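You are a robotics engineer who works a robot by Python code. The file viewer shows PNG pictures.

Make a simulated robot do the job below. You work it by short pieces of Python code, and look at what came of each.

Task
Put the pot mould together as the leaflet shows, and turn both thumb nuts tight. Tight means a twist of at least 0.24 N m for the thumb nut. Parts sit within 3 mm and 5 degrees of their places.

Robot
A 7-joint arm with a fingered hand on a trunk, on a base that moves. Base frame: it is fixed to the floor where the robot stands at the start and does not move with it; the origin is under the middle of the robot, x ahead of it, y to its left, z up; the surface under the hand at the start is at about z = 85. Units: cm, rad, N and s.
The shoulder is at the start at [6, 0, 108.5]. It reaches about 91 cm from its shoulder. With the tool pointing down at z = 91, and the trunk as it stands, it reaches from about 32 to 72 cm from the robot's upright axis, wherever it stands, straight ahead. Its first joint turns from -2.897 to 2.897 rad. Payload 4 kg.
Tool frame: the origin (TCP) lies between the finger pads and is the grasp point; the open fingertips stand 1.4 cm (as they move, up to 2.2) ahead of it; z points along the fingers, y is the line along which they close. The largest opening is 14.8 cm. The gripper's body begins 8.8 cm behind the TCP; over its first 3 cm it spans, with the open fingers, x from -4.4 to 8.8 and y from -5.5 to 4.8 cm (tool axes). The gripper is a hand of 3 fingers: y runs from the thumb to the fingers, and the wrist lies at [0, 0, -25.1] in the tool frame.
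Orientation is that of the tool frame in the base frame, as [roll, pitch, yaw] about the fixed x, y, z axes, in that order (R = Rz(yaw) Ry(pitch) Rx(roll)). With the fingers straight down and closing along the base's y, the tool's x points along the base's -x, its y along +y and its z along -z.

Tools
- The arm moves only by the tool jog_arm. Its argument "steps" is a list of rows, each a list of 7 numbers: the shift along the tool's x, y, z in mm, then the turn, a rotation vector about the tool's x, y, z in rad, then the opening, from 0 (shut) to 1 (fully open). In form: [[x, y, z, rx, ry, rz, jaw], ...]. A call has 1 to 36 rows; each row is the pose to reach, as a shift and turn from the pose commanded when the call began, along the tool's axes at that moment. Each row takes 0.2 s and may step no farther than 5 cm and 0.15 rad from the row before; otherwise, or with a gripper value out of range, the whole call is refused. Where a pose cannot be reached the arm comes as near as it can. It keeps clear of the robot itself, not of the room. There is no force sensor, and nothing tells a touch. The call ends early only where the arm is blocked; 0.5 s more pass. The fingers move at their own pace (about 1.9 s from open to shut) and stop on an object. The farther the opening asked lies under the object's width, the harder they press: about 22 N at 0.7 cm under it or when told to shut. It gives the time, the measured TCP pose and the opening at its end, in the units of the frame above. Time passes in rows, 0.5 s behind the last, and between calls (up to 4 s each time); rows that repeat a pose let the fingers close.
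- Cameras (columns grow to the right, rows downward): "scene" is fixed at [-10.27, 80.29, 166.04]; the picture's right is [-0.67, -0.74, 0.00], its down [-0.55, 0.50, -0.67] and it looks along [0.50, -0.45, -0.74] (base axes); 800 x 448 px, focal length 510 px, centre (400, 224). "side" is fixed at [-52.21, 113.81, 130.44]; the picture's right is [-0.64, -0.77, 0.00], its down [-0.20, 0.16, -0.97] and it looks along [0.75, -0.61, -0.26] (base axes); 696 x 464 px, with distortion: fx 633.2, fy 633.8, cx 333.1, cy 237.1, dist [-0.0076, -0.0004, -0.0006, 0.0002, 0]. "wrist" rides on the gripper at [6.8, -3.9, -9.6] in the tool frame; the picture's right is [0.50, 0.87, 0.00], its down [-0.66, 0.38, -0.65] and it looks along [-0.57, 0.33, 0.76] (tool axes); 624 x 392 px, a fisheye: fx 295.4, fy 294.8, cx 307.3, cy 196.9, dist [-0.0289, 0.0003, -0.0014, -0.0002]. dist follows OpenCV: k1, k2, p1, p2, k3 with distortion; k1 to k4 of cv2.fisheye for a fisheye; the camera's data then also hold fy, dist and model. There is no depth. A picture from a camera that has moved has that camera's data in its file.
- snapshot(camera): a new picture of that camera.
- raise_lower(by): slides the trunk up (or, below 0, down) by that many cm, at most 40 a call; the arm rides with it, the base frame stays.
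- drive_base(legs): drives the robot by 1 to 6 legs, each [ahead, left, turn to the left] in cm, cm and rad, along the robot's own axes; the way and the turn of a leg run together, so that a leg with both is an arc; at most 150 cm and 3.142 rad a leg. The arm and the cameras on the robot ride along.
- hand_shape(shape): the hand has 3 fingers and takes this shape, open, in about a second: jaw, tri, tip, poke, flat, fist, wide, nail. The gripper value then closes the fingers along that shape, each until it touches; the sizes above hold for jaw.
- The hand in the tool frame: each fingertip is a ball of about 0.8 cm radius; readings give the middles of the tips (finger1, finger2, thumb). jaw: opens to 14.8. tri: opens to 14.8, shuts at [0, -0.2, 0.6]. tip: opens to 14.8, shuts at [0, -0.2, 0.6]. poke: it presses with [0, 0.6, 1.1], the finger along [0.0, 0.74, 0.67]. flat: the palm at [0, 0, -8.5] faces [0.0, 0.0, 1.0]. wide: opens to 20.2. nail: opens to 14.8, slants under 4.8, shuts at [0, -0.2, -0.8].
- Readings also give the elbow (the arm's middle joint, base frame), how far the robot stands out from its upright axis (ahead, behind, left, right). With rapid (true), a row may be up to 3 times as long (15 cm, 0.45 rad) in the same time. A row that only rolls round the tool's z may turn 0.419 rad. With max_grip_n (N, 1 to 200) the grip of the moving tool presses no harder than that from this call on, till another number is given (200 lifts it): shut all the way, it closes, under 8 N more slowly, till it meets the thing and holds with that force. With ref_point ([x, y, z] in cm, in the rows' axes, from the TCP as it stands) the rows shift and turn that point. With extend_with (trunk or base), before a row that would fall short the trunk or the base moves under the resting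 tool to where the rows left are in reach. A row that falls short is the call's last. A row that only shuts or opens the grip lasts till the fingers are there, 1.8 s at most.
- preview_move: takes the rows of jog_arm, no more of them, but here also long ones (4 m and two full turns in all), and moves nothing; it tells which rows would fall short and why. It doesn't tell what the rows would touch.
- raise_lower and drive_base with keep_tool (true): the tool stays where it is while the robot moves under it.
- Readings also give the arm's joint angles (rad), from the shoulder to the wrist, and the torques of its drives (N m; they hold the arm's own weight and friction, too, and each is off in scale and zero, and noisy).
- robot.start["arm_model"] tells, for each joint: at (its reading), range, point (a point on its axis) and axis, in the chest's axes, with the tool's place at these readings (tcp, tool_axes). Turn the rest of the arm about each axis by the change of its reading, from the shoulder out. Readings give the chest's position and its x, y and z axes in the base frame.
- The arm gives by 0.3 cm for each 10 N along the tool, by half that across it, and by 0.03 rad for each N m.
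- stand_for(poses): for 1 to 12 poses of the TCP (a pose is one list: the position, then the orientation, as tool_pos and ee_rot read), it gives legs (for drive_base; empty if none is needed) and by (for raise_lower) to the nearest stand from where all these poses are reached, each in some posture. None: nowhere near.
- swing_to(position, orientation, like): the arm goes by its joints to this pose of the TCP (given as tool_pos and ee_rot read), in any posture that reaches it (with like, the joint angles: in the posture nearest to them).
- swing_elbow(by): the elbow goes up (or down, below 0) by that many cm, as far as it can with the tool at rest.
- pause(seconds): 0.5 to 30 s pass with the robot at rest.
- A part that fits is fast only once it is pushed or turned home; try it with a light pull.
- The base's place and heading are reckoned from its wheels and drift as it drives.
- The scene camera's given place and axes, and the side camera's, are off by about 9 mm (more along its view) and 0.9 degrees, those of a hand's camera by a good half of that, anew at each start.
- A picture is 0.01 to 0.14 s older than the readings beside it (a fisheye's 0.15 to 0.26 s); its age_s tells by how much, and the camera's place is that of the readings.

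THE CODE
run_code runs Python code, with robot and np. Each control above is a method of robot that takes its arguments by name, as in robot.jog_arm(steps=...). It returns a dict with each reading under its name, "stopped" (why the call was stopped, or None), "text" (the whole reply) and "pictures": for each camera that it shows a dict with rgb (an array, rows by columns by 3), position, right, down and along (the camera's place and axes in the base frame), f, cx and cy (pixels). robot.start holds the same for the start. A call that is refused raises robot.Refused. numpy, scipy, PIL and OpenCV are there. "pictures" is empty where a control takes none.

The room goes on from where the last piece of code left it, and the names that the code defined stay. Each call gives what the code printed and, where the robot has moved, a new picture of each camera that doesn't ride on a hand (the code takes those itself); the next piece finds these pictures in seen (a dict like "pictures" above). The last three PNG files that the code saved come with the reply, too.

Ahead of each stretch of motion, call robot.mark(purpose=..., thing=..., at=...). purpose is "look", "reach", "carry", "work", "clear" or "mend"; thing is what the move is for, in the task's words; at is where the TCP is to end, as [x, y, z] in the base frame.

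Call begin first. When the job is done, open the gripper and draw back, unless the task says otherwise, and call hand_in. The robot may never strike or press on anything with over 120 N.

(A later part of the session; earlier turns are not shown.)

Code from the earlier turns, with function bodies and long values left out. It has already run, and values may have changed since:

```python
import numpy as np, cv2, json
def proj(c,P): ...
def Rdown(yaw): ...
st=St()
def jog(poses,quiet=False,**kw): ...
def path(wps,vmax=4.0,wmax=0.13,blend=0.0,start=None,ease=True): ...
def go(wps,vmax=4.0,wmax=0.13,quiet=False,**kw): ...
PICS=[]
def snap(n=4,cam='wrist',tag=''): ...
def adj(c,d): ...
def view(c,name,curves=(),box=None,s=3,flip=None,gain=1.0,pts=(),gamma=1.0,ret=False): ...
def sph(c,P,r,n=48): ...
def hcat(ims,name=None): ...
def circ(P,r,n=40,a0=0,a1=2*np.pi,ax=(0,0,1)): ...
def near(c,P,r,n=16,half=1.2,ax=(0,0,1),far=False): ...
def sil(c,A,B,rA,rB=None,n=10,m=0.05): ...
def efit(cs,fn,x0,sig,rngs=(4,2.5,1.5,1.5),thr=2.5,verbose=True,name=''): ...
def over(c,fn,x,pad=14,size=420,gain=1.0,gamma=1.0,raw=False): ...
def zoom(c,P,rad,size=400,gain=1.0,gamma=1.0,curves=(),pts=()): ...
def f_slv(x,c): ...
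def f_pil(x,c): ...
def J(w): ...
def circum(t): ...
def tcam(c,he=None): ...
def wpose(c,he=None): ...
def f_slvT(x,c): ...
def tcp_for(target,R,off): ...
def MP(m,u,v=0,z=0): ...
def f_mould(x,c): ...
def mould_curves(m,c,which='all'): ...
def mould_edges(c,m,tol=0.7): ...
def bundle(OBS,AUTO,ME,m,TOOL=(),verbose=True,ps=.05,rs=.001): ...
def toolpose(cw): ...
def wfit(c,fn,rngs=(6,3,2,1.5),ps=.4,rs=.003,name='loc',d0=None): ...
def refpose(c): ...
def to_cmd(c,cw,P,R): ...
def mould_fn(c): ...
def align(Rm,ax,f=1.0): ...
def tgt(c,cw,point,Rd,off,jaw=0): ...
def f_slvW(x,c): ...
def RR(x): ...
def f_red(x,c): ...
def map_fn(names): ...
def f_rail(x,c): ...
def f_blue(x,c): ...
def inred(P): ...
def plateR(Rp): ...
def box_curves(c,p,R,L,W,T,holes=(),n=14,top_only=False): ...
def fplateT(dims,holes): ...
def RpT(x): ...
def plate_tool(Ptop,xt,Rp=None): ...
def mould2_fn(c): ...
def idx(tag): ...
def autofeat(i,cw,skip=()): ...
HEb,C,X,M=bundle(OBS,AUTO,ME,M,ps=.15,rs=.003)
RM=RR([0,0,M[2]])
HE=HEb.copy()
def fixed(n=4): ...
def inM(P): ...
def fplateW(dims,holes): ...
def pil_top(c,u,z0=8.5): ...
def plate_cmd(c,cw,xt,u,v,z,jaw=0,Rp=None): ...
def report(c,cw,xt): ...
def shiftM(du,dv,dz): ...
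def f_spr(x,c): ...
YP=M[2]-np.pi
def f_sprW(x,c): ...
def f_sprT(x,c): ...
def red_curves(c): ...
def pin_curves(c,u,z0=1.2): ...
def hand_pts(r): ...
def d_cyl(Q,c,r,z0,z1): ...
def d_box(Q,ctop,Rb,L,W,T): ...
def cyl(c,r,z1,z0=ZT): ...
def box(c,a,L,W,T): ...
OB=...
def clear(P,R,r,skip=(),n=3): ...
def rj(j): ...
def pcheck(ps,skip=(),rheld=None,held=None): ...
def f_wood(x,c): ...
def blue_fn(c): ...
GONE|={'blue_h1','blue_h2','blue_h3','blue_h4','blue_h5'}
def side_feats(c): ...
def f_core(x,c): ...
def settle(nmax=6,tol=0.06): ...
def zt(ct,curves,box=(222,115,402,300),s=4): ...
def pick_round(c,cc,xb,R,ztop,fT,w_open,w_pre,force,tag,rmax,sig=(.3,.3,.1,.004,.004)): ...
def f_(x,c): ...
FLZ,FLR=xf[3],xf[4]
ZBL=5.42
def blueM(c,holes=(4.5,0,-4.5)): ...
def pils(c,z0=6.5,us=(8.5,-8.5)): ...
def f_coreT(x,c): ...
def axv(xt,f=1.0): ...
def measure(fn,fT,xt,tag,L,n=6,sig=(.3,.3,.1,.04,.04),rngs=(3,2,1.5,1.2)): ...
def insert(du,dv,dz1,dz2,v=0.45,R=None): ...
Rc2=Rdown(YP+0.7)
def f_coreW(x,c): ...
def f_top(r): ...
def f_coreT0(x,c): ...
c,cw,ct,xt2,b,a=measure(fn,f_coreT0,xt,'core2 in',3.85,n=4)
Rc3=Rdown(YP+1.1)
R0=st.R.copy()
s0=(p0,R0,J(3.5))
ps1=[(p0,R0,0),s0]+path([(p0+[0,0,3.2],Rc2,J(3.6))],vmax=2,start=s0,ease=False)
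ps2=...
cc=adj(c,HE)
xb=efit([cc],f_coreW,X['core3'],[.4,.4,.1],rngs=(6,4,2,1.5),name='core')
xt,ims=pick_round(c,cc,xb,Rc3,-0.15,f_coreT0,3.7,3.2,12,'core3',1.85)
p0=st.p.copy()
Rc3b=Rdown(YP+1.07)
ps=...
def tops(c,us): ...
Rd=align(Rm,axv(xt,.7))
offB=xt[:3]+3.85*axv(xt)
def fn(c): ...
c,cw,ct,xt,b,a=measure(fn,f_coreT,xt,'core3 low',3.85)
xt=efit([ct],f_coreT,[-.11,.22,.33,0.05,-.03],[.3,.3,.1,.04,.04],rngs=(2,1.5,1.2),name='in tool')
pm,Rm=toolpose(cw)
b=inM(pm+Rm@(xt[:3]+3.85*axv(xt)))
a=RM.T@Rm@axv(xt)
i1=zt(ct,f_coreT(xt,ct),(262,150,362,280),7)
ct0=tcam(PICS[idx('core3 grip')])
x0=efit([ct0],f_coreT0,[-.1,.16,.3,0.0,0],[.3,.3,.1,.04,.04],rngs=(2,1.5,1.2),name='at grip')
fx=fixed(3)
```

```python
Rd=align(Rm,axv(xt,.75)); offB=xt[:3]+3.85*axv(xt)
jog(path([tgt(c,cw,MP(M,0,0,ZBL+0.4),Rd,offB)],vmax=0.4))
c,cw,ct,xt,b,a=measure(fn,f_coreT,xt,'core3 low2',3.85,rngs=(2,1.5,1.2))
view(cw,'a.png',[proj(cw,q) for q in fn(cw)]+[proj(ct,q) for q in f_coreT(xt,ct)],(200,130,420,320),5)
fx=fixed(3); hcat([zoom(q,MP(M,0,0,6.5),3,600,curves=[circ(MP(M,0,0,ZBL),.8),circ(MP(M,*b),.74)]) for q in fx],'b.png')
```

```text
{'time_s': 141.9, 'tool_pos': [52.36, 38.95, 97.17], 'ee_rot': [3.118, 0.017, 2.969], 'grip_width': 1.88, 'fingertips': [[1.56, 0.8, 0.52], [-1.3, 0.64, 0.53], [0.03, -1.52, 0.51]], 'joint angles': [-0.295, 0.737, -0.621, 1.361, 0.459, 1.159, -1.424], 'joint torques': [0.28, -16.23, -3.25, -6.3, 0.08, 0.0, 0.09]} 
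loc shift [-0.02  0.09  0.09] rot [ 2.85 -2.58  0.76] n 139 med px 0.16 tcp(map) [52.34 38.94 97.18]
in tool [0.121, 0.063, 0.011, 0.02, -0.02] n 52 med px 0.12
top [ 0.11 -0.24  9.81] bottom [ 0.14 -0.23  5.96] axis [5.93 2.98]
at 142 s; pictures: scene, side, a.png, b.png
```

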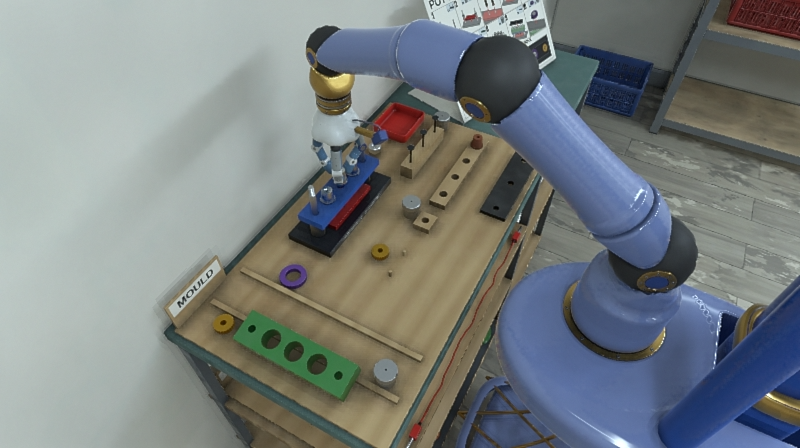

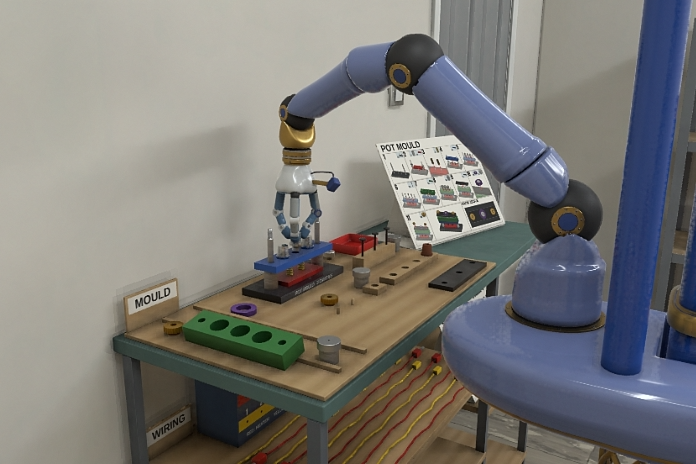

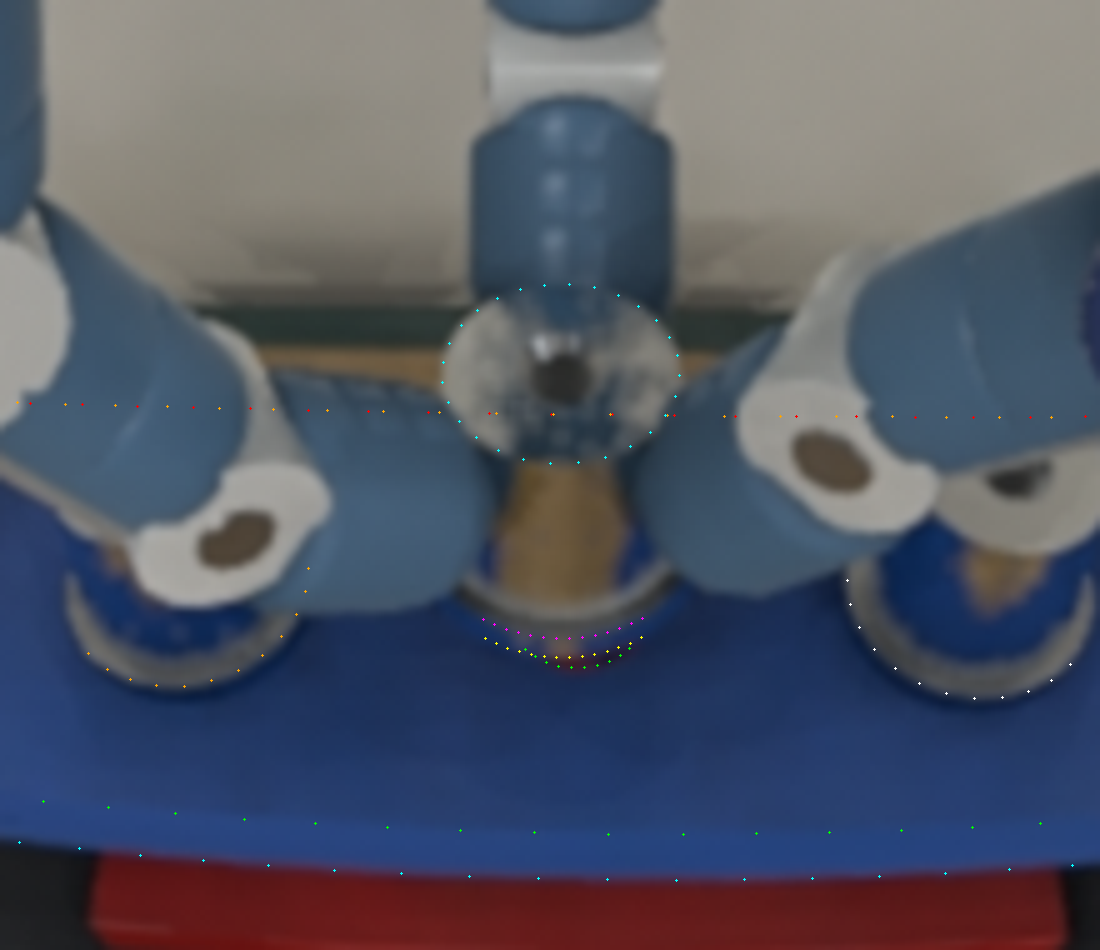

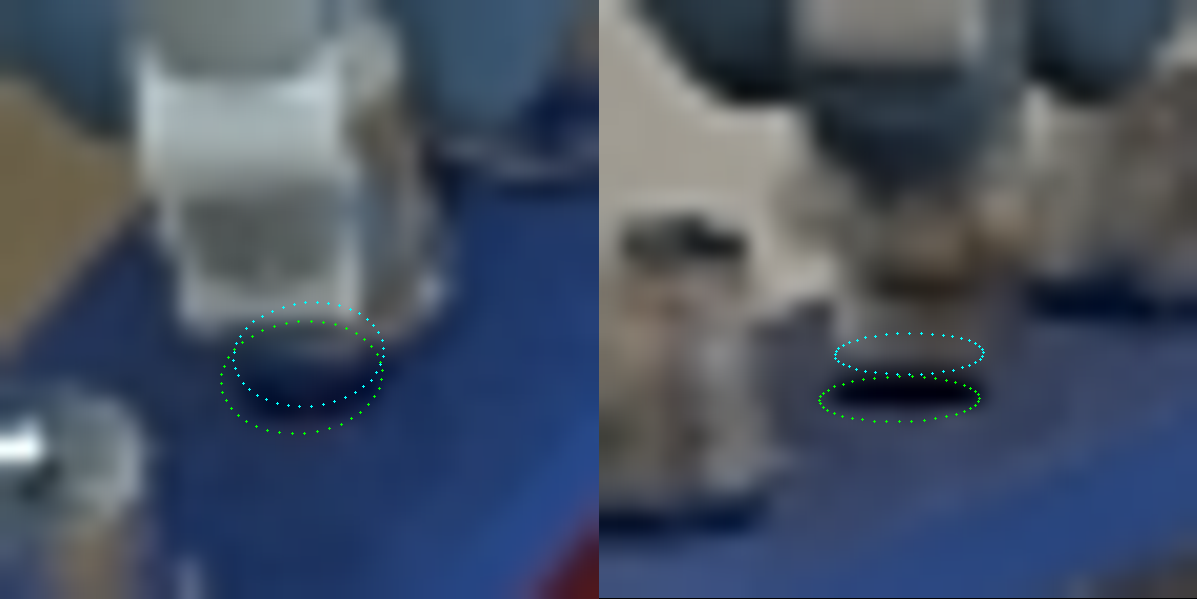

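```python
insert(-b[0]*.9,-b[1]*.85,0.1,b[2]+1.25-ZBL)
def fn(c): return blueM(c,())+pils(c)+[near(c,MP(M,u,0,8.04-FLZ),FLR,12,1.2) for u in(4.5,-4.5)]
c,cw,ct,xt2,b,a=measure(fn,f_coreT0,xt,'core3 in',3.85,n=4,rngs=(2,1.5,1.2))
view(cw,'a.png',[proj(ct,q) for q in f_coreT(xt2,ct)],(130,100,490,392),3)
```

```text
{'time_s': 143.1, 'tool_pos': [52.55, 38.72, 95.45], 'ee_rot': [3.118, 0.017, 2.969], 'grip_width': 1.87, 'fingertips': [[1.53, 0.86, 0.48], [-1.3, 0.64, 0.53], [0.03, -1.52, 0.51]], 'joint angles': [-0.283, 0.761, -0.606, 1.37, 0.468, 1.126, -1.433], 'joint torques': [-0.03, -15.46, -3.59, -4.79, -0.17, 0.06, 0.02]} 
loc shift [ 0.14  0.02 -0.02] rot [ 3.96 -1.44  0.97] n 131 med px 0.17 tcp(map) [52.65 38.79 95.5 ]
in tool [0.127, 0.063, -0.015, 0.026, -0.02] n 41 med px 0.15
top [-0.13  0.    8.15] bottom [-0.09 -0.01  4.3 ] axis [ 9.59 -2.54]
at 143 s; pictures: scene, side, a.png
```

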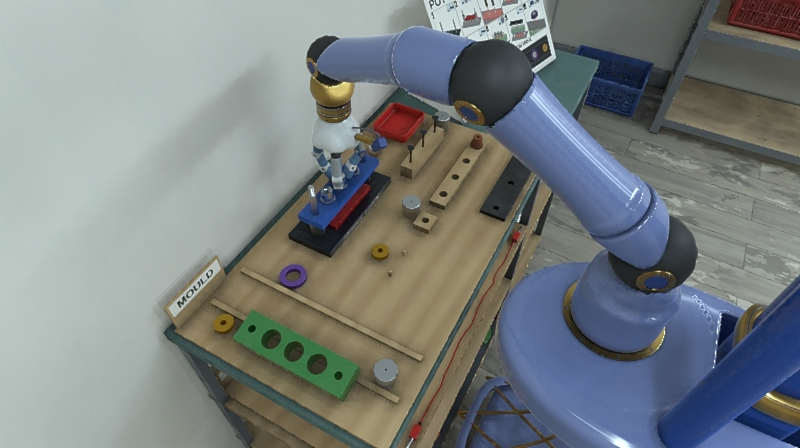

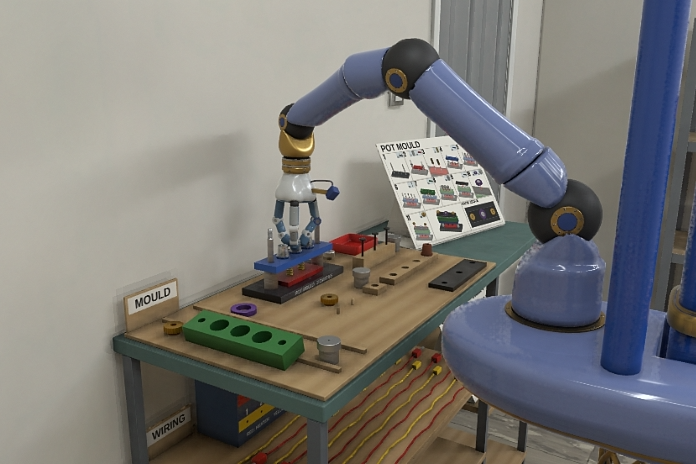

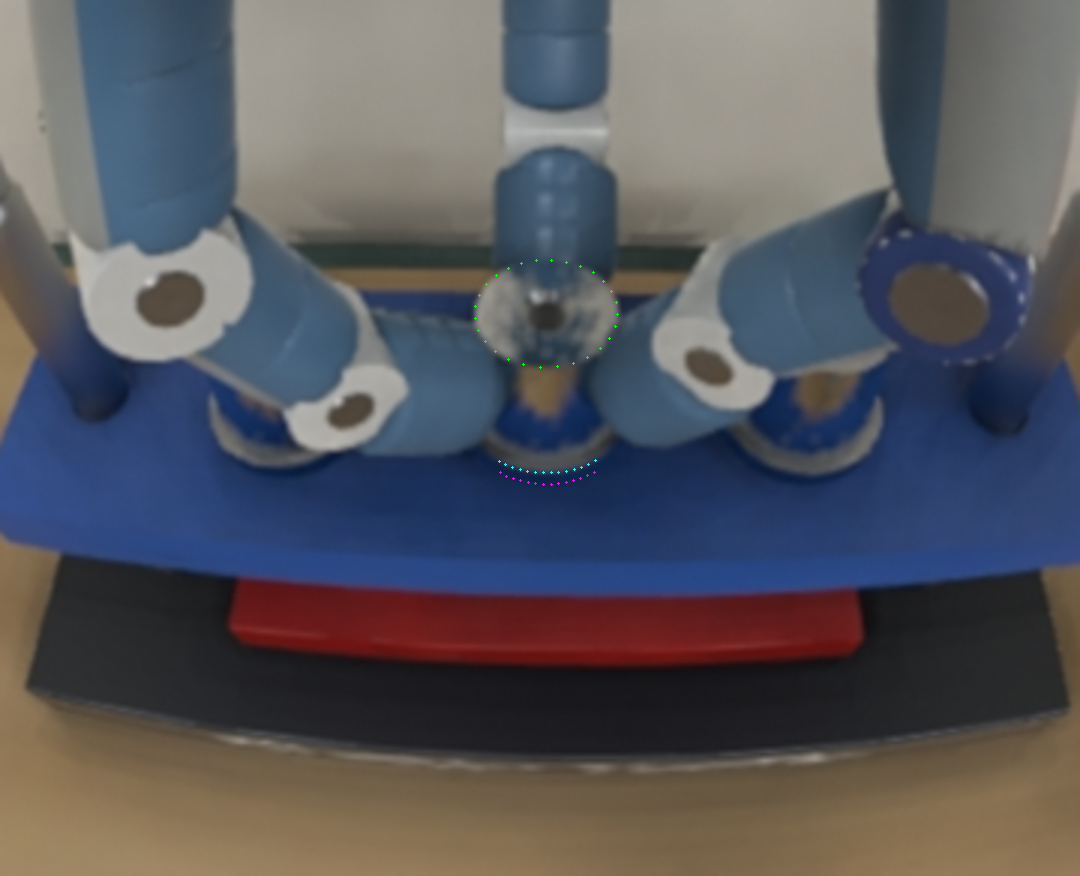

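```python
Re1=Rdown(YP+1.2)
p0=st.p.copy(); R0=st.R.copy(); s0=(p0,R0,J(3.1))
OB['cM']=cyl(MP(M,0),1.12,M[3]+8.05)
ps1=[s0]+path([(p0+[0,0,3.0],Rc3b,J(3.2))],vmax=1.6,start=s0,ease=False)
ps2=path([(MP(M,-.5,-4.5,12),Rc3b,J(3.2)),(MP(M,-5,-10.5,12),Re1,J(3.2)),(MP(M,-13,-9.5,11),Re1,J(3.2)),(X['ej1']+[0,0,3.6],Re1,J(3.2))],start=ps1[-1],vmax=3.5)
assert pcheck(ps1+ps2,skip=('cM','bluM'))>0.1
robot.mark(purpose='clear',thing='third core',at=[float(v) for v in ps1[-1][0]]); jog(ps1,quiet=True)
robot.mark(purpose='reach',thing='first ejector pin',at=[float(v) for v in X['ej1']+[0,0,.45]]); jog(ps2)
c=snap(6,tag='ej1 pre'); cc=adj(c,HE)
fx=fixed(3)
for u in(4.5,0,-4.5): efit(fx,f_top(1.055),[u,0,8.1],[.05,.05,.3],rngs=(2.5,1.5,1.2),name='core top u,v,z')
def f_ej(x,c):
    T=x[:3]
    return [near(c,T,x[3],16,1.5,far=True),near(c,T+[0,0,-x[5]],x[3],12,1.1)]+sil(c,T+[0,0,-4.2],T+[0,0,-2.0],x[4],n=10)
c2=wfit(PICS[idx('core2 pre')],map_fn(['insA','wood_h','top_h3','core2','ej1','ej3']))
xe=efit([c2,C[4],C['S'],C['D']],f_ej,[*X['ej1'],.78,.19,.2],[.15,.15,.15,.1,.1,.15],rngs=(2.5,1.5,1.2),name='ej1')
xb=efit([cc],f_ej,xe,[.4,.4,.08,.01,.01,.01],rngs=(6,4,2,1.5),name='ej1 now')
view(cc,'a.png',[proj(cc,q) for q in f_ej(xb,cc)],s=2.2)
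hcat([over(q,f_ej,xe,pad=8,size=450) for q in[c2,C[4],C['S'],C['D']]]+[over(cc,f_ej,xb,pad=8,size=450)],'b.png')
```

```text
clearance [(0.19, 'cR'), (0.51, 'cL'), (2.53, 'ej1'), (2.68, 'spR'), (2.72, 'pilR')]
{'time_s': 147.1, 'tool_pos': [51.43, 20.72, 96.55], 'ee_rot': [-3.141, -0.004, 3.098], 'grip_width': 3.07, 'fingertips': [[1.98, 1.17, 0.6], [-2.09, 1.18, 0.51], [0.02, -2.35, 0.63]], 'joint angles': [-0.009, 0.695, -0.651, 1.477, 0.442, 1.126, -1.902], 'joint torques': [-0.59, -15.14, -3.52, -5.47, 0.06, 0.03, 0.06]} 
core top u,v,z [4.403, -0.061, 8.036] n 46 med px 0.19
core top u,v,z [-0.057, -0.053, 8.102] n 42 med px 0.24
core top u,v,z [-4.521, -0.044, 8.067] n 42 med px 0.16
loc shift [ 0.07  0.2  -0.02] rot [-1.49  1.85 -1.32] n 96 med px 0.18 tcp(map) [42.4  15.72 93.04]
ej1 [51.342, 20.658, 92.995, 0.744, 0.213, 0.253] n 184 med px 0.16
ej1 now [51.379, 20.465, 93.058, 0.762, 0.209, 0.255] n 48 med px 0.12
at 147 s; pictures: scene, side, a.png, b.png
```

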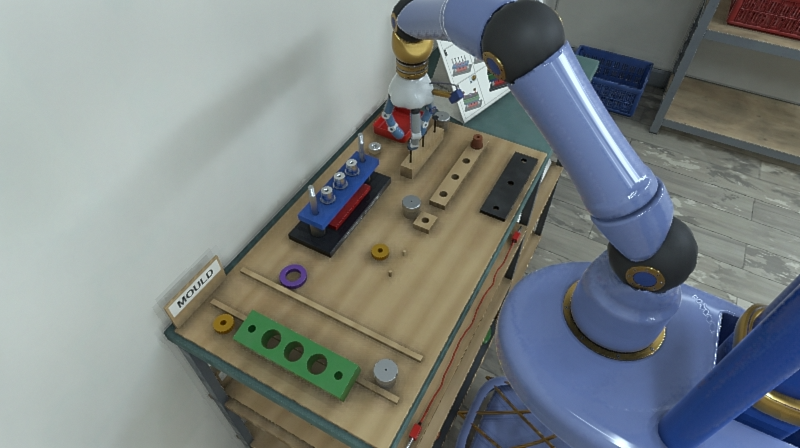

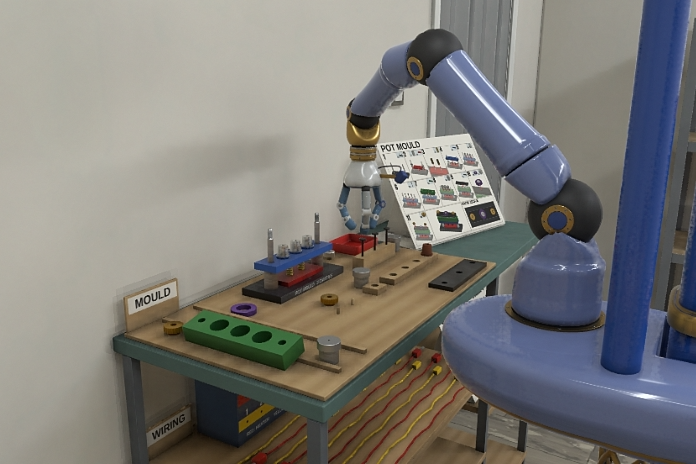

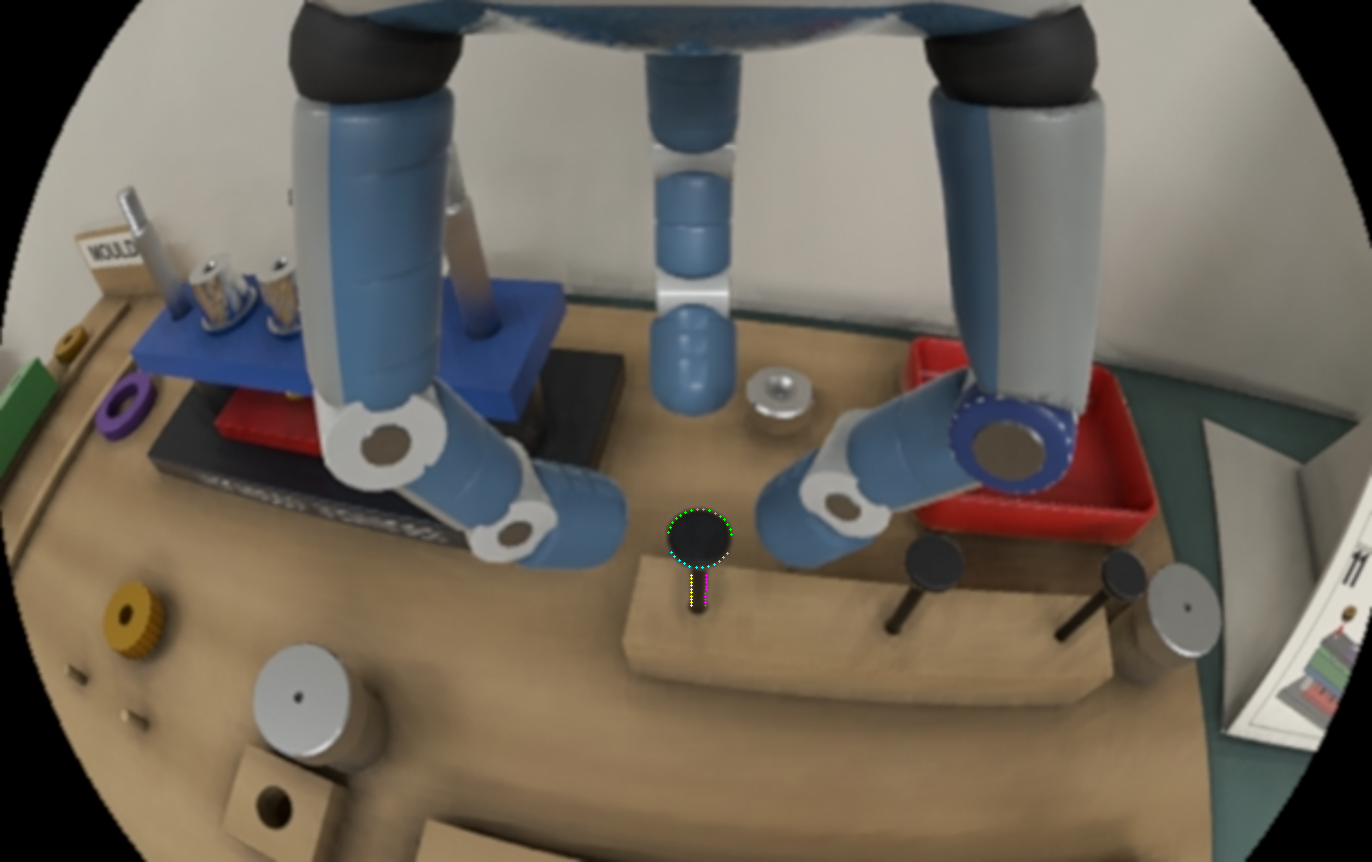

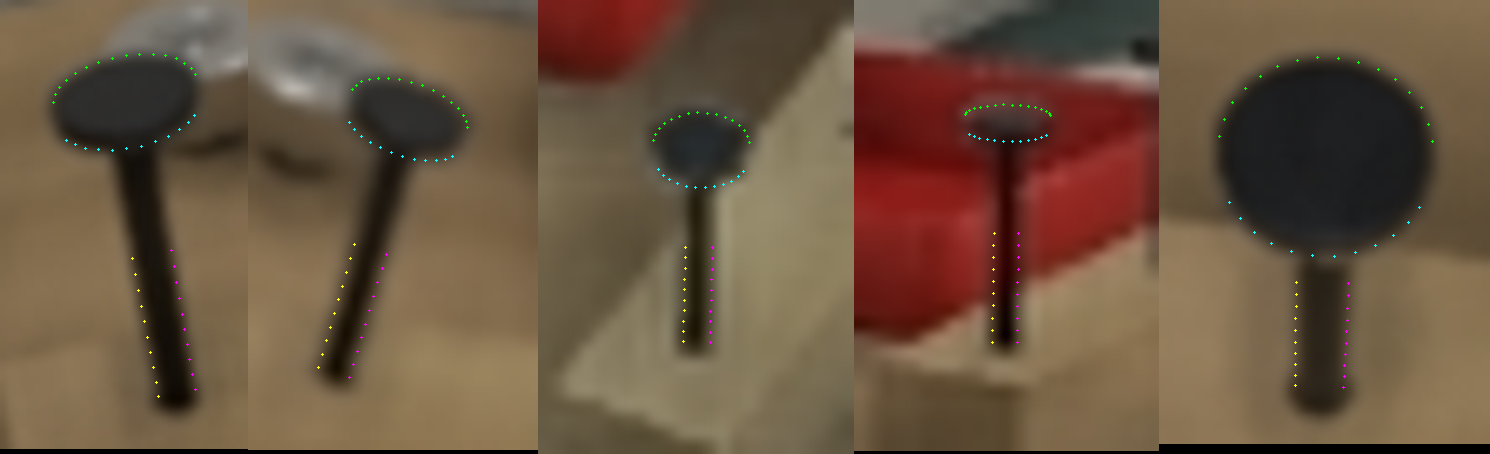

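```python
PL=7.1
def f_ejT(x,c,z1=4.1):
    ax=axv(x); ax=ax/np.linalg.norm(ax); T=x[:3]
    return [near(c,T,.76,16,1.5,far=True,ax=ax),near(c,T+ax*.26,.76,10,0.7,ax=ax)]+sil(c,T+ax*2.3,T+ax*z1,.205,n=10)
CC=np.array([-0.03,0.1])
xt,ims=pick_round(c,cc,xb,Re1,0.37,f_ejT,3.0,2.4,8,'ej1',1.55,sig=(.3,.3,.08,.02,.02))
ct=tcam(PICS[-1]); ims.append(view(ct,None,[sph(ct,t,.8) for t in st.last['fingertips']],(222,115,402,300),4,ret=True))
hcat(ims,'a.png')
```

```text
Traceback (most recent call last):
  File "code69", line 7, in <module>
    xt,ims=pick_round(c,cc,xb,Re1,0.37,f_ejT,3.0,2.4,8,'ej1',1.55,sig=(.3,.3,.08,.02,.02))
           ~~~~~~~~~~^^^^^^^^^^^^^^^^^^^^^^^^^^^^^^^^^^^^^^^^^^^^^^^^^^^^^^^^^^^^^^^^^^^^^
  File "code57", line 12, in pick_round
    a=tgt(c,cc,xb,R,[*CC,ztop],J(w_open))
  File "code21", line 7, in tgt
    P,R=to_cmd(c,cw,tcp_for(point,Rd,off),Rd); return (P,R,jaw)
                    ~~~~~~~^^^^^^^^^^^^^^
  File "code18", line 2, in tcp_for
    def tcp_for(target,R,off): return np.asarray(target,float)-R@np.asarray(off,float)
                                      ~~~~~~~~~~~~~~~~~~~~~~~~^~~~~~~~~~~~~~~~~~~~~~~~
ValueError: operands could not be broadcast together with shapes (6,) (3,)
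at 147 s; pictures: none, as the robot has not moved
```

```python
xt,ims=pick_round(c,cc,xb[:3],Re1,0.37,f_ejT,3.0,2.4,8,'ej1',1.55,sig=(.3,.3,.08,.02,.02))
ct=tcam(PICS[-1]); ims.append(view(ct,None,[sph(ct,t,.8) for t in st.last['fingertips']],(222,115,402,300),4,ret=True))
hcat(ims,'a.png')
```

```text
in tool [0.16, 0.24, 0.291, 0.009, -0.007] n 46 med px 0.13
{'time_s': 149.9, 'tool_pos': [51.23, 20.56, 93.46], 'ee_rot': [-3.139, -0.002, 3.096], 'grip_width': 1.27, 'fingertips': [[1.2, 0.66, 0.45], [-1.19, 0.79, 0.63], [0.0, -1.26, 0.47]], 'joint angles': [0.005, 0.721, -0.625, 1.525, 0.461, 1.045, -1.923], 'joint torques': [0.05, -15.42, -3.43, -5.01, -0.06, 0.09, 0.02]} 
in tool [0.131, -0.079, 0.193, -0.001, 0.011] n 42 med px 0.14
at 150 s; pictures: scene, side
```

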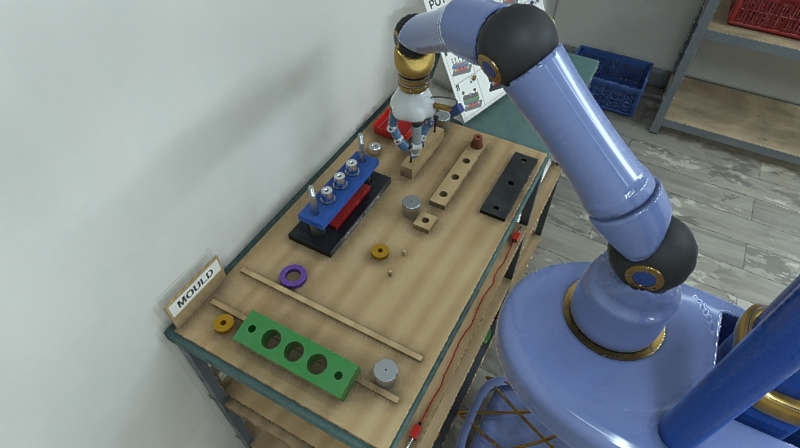

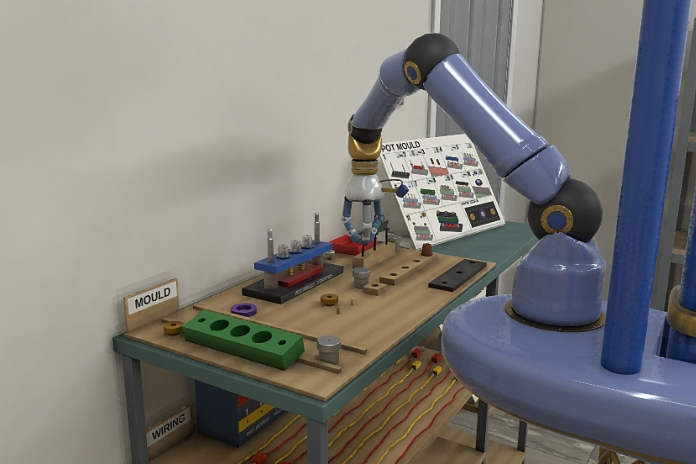

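```python
hcat([ims[0],ims[1]],'a.png')
robot.mark(purpose='carry',thing='first ejector pin',at=[float(v) for v in MP(M,4.5,0,9.9)])
OB.pop('ej1'); GONE.add('ej1')
go([(st.p+[0,0,3.8],st.R,0)],vmax=0.9)
c=snap(5,tag='ej1 out'); ct=tcam(c)
def f_ejL(x,c):
    ax=axv(x); ax=ax/np.linalg.norm(ax); T=x[:3]
    return [near(c,T,.76,16,1.5,far=True,ax=ax),near(c,T+ax*.26,.76,10,0.7,ax=ax)]+sil(c,T+ax*2.6,T+ax*(PL-.3),.205,n=14)+[near(c,T+ax*PL,.17,5,.8,ax=ax)]
xt=efit([ct],f_ejL,xt,[.3,.3,.1,.05,.05],rngs=(8,5,3,2,1.5),name='in tool')
zt(ct,f_ejL(xt,ct),(242,150,382,320),6).save('b.png')
```

```text
{'time_s': 151.4, 'tool_pos': [51.3, 20.58, 97.28], 'ee_rot': [-3.139, 0.0, 3.096], 'grip_width': 1.27, 'fingertips': [[1.2, 0.66, 0.45], [-1.19, 0.79, 0.63], [0.0, -1.26, 0.47]], 'joint angles': [-0.002, 0.672, -0.639, 1.477, 0.421, 1.133, -1.89], 'joint torques': [0.28, -14.39, -2.99, -5.8, 0.01, 0.11, 0.06]} 
in tool [0.163, -0.056, 0.138, 0.021, -0.007] n 55 med px 0.14
at 151 s; pictures: scene, side, a.png, b.png
```

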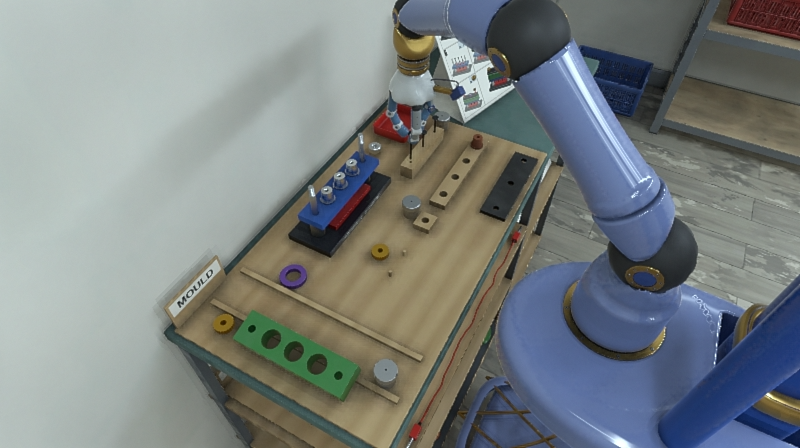

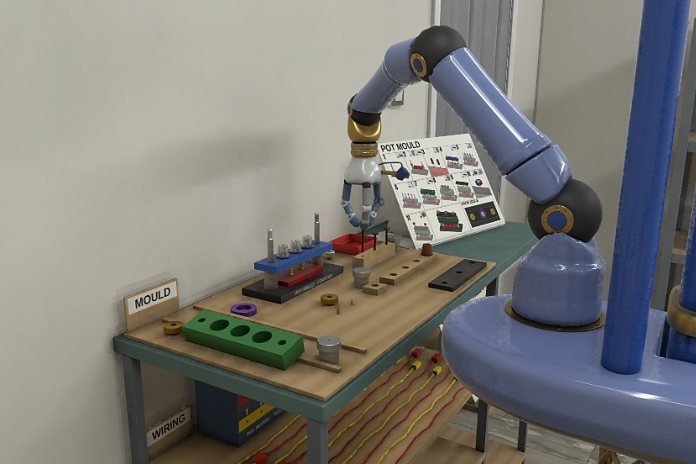

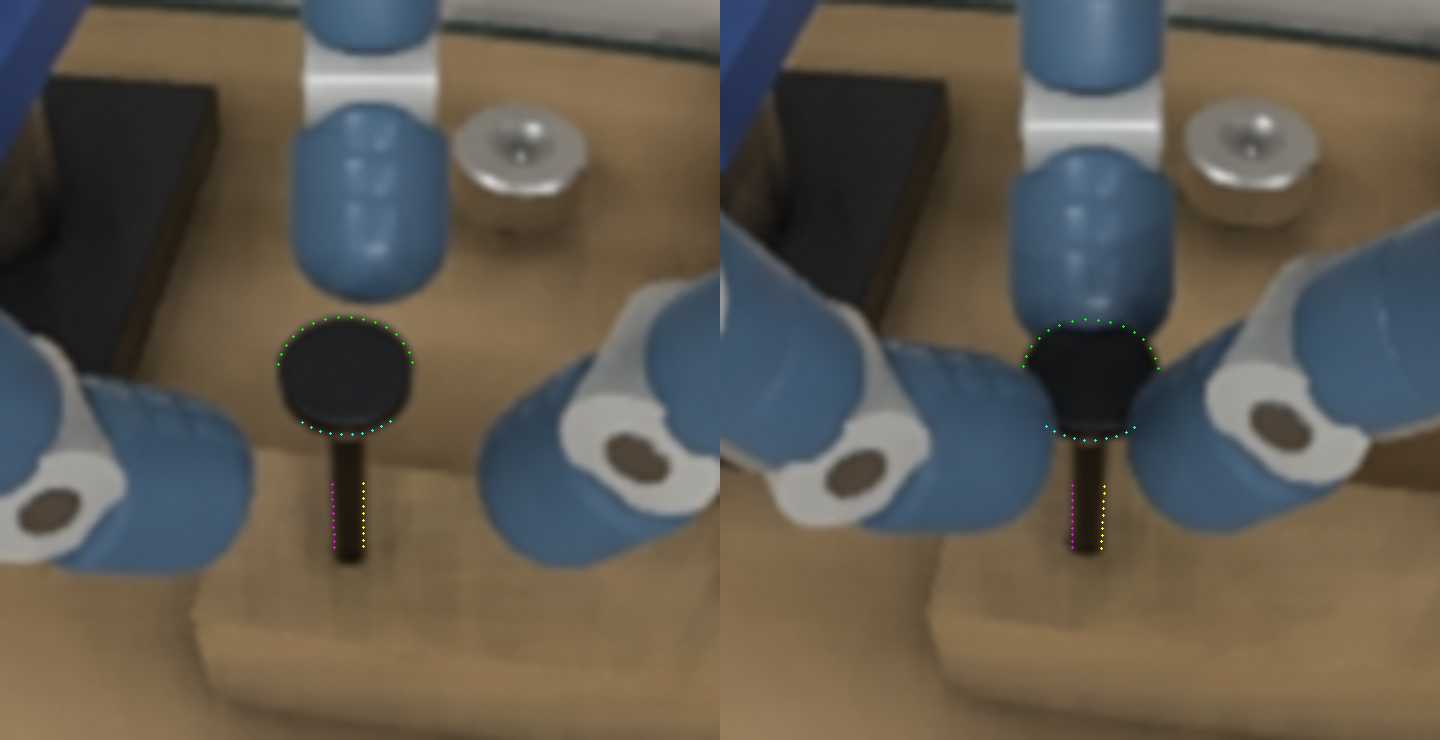

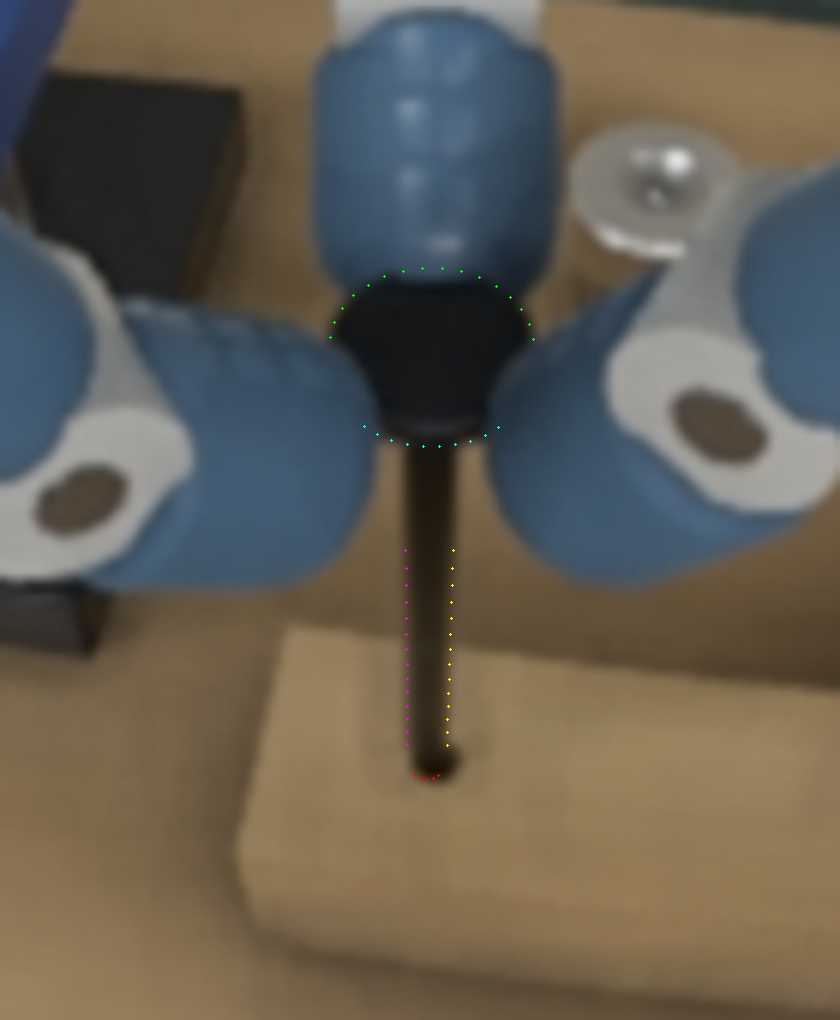

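```python
Re1b=Rdown(YP+1.3)
PINH=(np.array([[0,0,z] for z in(3,5,7.4)]),.25)
ps=path([(st.p+[0,0,2.5],st.R,0),(MP(M,-11,-7,15.8),Re1,0),(MP(M,0,-4.5,17.5),Re1b,0),(MP(M,4.5,0,17.3),Re1b,0)],vmax=3.0)
assert pcheck(ps,rheld=1.35,held=PINH,skip=('erack',))>0.8
jog(ps)
def fn(c): return blueM(c,())+pils(c)+tops(c,(4.5,0,-4.5))
c=snap(6,tag='ej1 over'); cw=wfit(c,fn); ct=tcam(c)
fx=fixed(4)
view(cw,'a.png',[proj(cw,q) for q in fn(cw)],(200,150,500,392),4.5)
hcat([zoom(q,MP(M,4.5,0,12.5),6,700) for q in fx],'b.png')
```

```text
clearance [(1.6, 'cL'), (2.59, 'cM'), (3.15, 'pilL'), (4.2, 'board'), (4.22, 'pilR')]
{'time_s': 154.0, 'tool_pos': [51.02, 43.46, 104.6], 'ee_rot': [-3.135, -0.004, -3.086], 'grip_width': 1.26, 'fingertips': [[1.14, 0.72, 0.57], [-1.14, 0.63, 0.57], [0.0, -1.26, 0.47]], 'joint angles': [-0.337, 0.696, -0.592, 1.166, 0.368, 1.388, -1.489], 'joint torques': [0.15, -16.28, -2.67, -5.94, 0.09, 0.01, 0.01]} 
loc shift [-0.1  -0.06 -0.06] rot [-2.18 -0.18 -3.14] n 209 med px 0.18 tcp(map) [ 50.99  43.47 104.59]
at 154 s; pictures: scene, side, a.png, b.png
```

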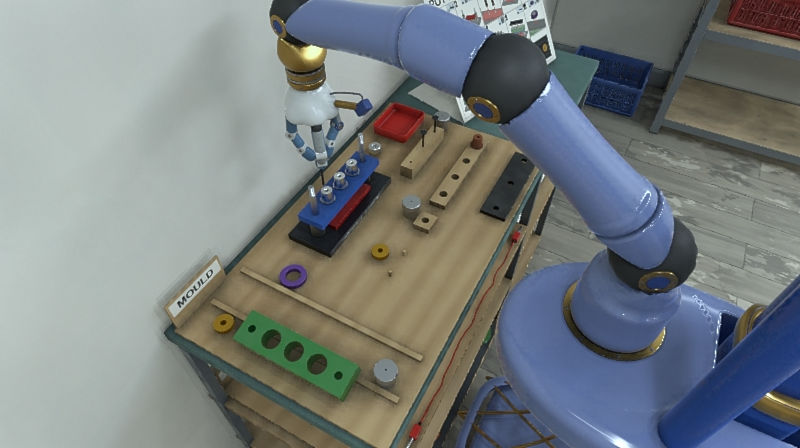

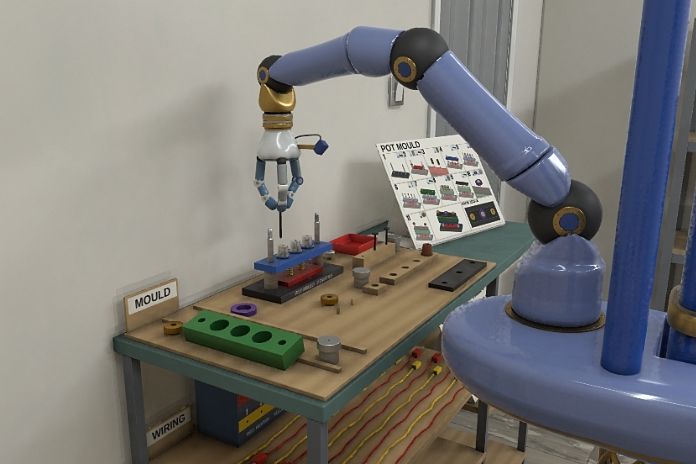

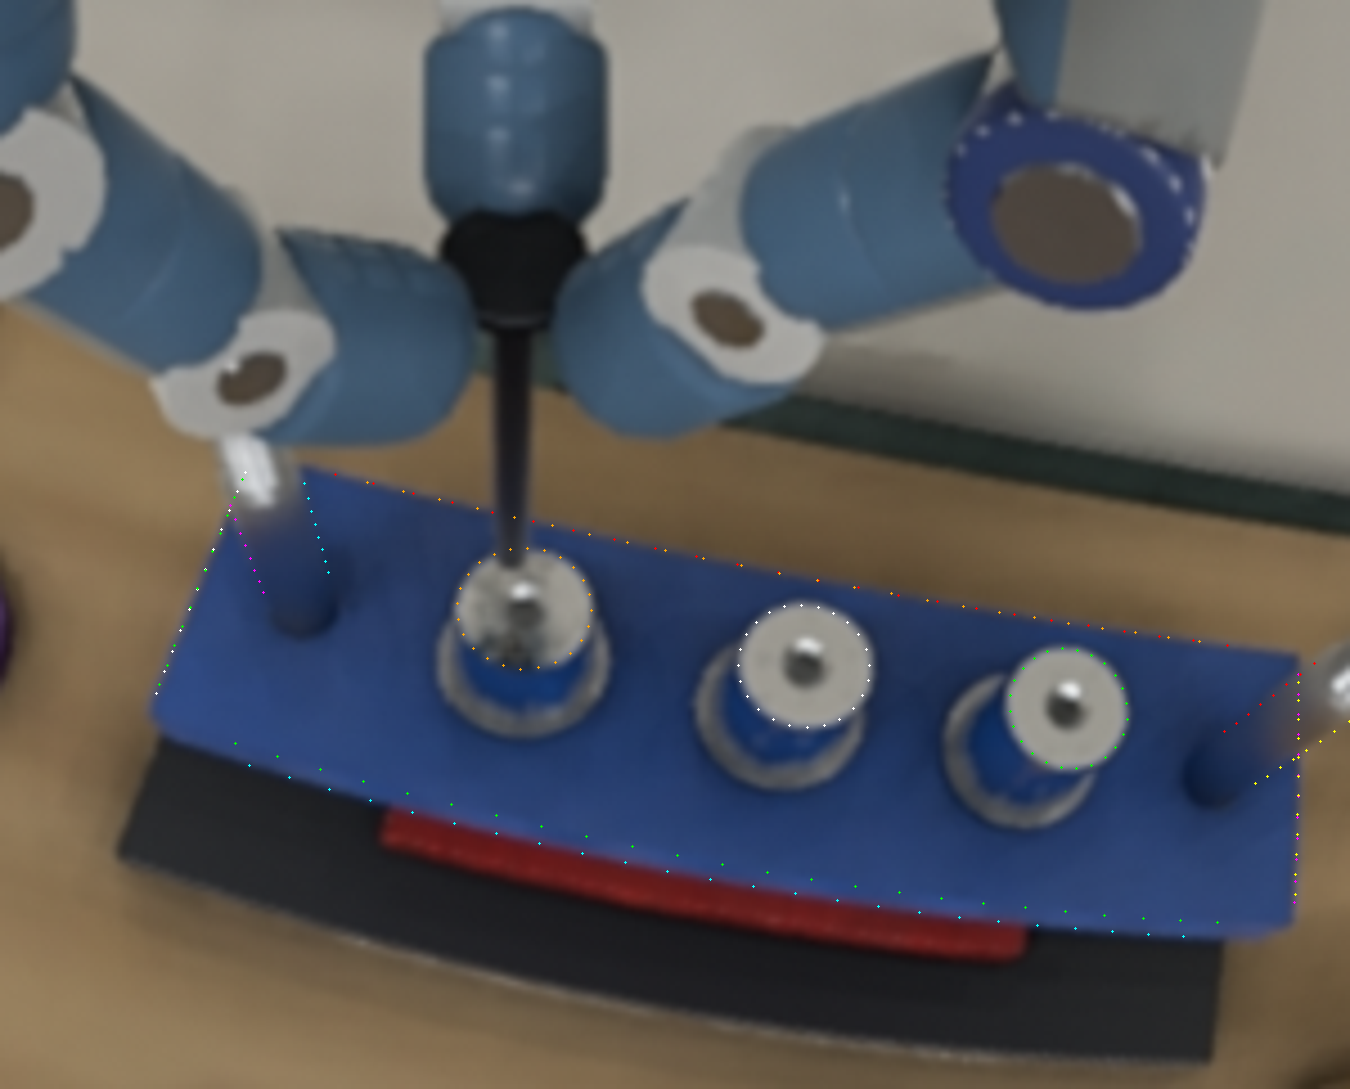

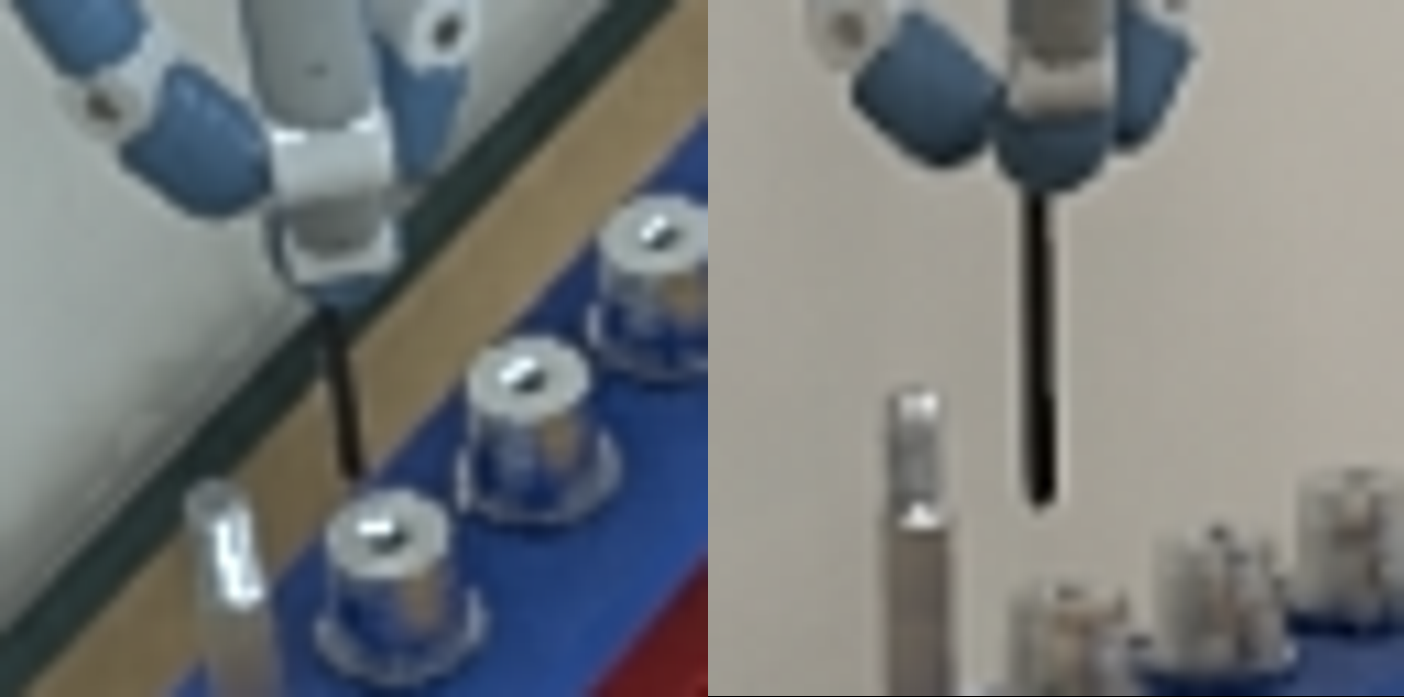

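```python
BO=np.array([-0.04,-0.055]); ZBL=5.46; ZC=8.06
CP={4.5:np.array([4.43,-.06]),0:np.array([-.05,-.055]),-4.5:np.array([-4.53,-.045])}
def blueM(c,holes=()): return box_curves(c,MP(M,*BO,ZBL),RM,21.06,5.64,1.36,[(u,.79) for u in holes],n=24)
def tops(c,us): return [circ(MP(M,*CP[u],ZC),1.055,24) for u in us]
def f_pinW(x,c,z0=.5,z1=4.8):
    up=RM@np.array([x[3],-x[4],1.]); up/=np.linalg.norm(up); B=MP(M,*x[:3])
    return sil(c,B+up*z0,B+up*z1,.205,n=16)+[near(c,B+up*.04,.13,5,.7,ax=up)]
def pinfit(c,fn,x0,n=4,rngs=(4,2.5,1.5,1.2)):
    cw=wfit(c,fn); fx=fixed(n); cs=[cw]+fx
    x=efit(cs,f_pinW,x0,[.4,.4,.4,.05,.05],rngs=rngs,name='pin tip u,v,z,lean')
    return cw,cs,x
def fn(c): return blueM(c)+pils(c)+tops(c,(4.5,0,-4.5))
cw,cs,xp=pinfit(c,fn,[4.7,0,9.7,0,0])
def pinview(cs,xp,u,name='a.png'):
    hcat([zoom(q,MP(M,xp[0],xp[1],xp[2]+1),3.6,520,curves=f_pinW(xp,q)+tops(q,(u,))+[circ(MP(M,*CP[u],ZC),.36,12)]) for q in cs],name)
pinview(cs,xp,4.5)
pm,Rm=toolpose(cw); print('tip in tool',Rm.T@(MP(M,*xp[:3])-pm))
```

```text
loc shift [-0.11 -0.15 -0.03] rot [-1.02  0.74 -1.9 ] n 211 med px 0.14 tcp(map) [ 50.96  43.39 104.62]
pin tip u,v,z,lean [4.743, 0.162, 9.171, -0.004, 0.004] n 104 med px 0.25
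tip in tool [-0.2   0.18  8.09]
at 154 s; pictures: a.png
```

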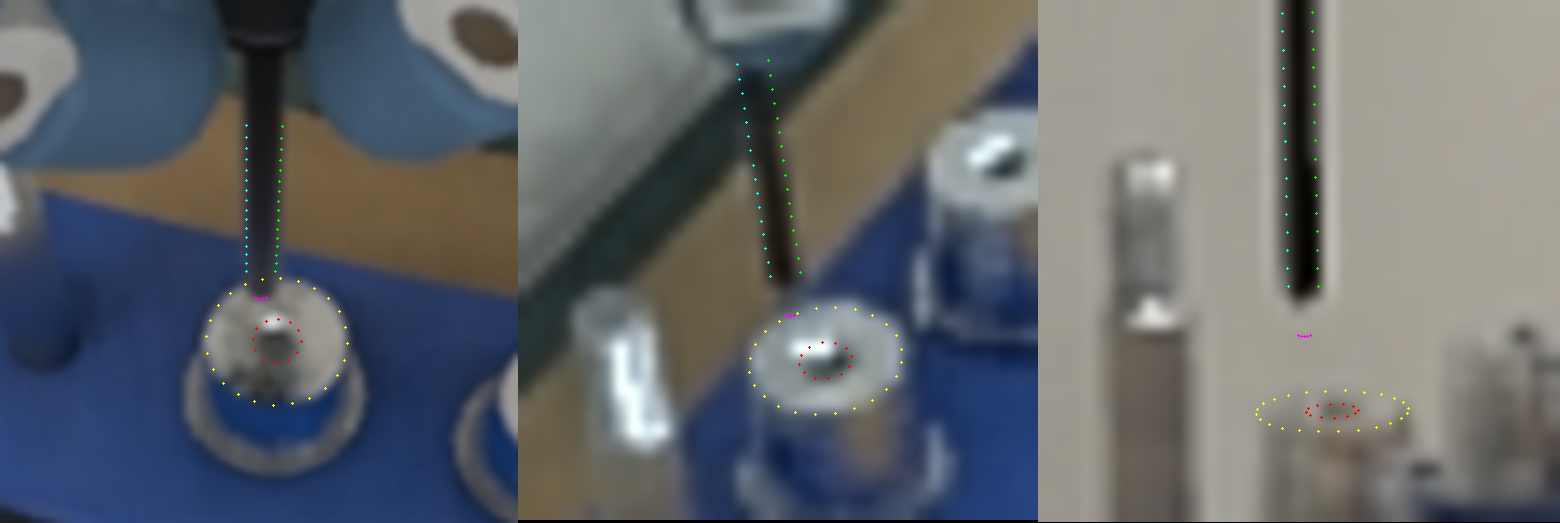

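```python
def f_pinW(x,c,z0=.6,z1=4.8):
    up=RM@np.array([x[3],-x[4],1.]); up/=np.linalg.norm(up); B=MP(M,*x[:3])
    out=sil(c,B+up*z0,B+up*z1,.205,n=16)
    if c['cam']=='side': out+=[near(c,B+up*.05,.1,5,.9,ax=up)]*3
    return out
xp=efit(cs,f_pinW,[*xp[:2],9.55,0,0],[.4,.4,.3,.05,.05],rngs=(2,1.5,1.2),name='pin tip u,v,z,lean')
d=CP[4.5]-xp[:2]
jog(path([(st.p+shiftM(d[0],d[1],-(xp[2]-ZC-0.45)),st.R,0)],vmax=0.7))
c=snap(6,tag='ej1 low'); cw,cs,xp=pinfit(c,fn,[*CP[4.5],ZC+.45,0,0],rngs=(3,2,1.5,1.2))
pinview(cs,xp,4.5); print(CP[4.5]-xp[:2])
```

```text
pin tip u,v,z,lean [4.726, 0.153, 9.689, 0.002, 0.007] n 109 med px 0.21
{'time_s': 155.0, 'tool_pos': [50.92, 42.97, 103.46], 'ee_rot': [-3.139, -0.003, -3.086], 'grip_width': 1.23, 'fingertips': [[1.14, 0.72, 0.57], [-1.14, 0.63, 0.57], [0.01, -1.41, 0.58]], 'joint angles': [-0.337, 0.689, -0.588, 1.213, 0.368, 1.346, -1.503], 'joint torques': [-0.16, -15.63, -2.98, -6.24, 0.0, 0.08, 0.07]} 
loc shift [ 0.02  0.14 -0.02] rot [ 1.3  -1.47  0.51] n 209 med px 0.14 tcp(map) [ 50.94  43.03 103.5 ]
pin tip u,v,z,lean [4.337, -0.032, 8.577, -0.0, -0.035] n 109 med px 0.06
[ 0.09 -0.03]
at 155 s; pictures: scene, side, a.png
```

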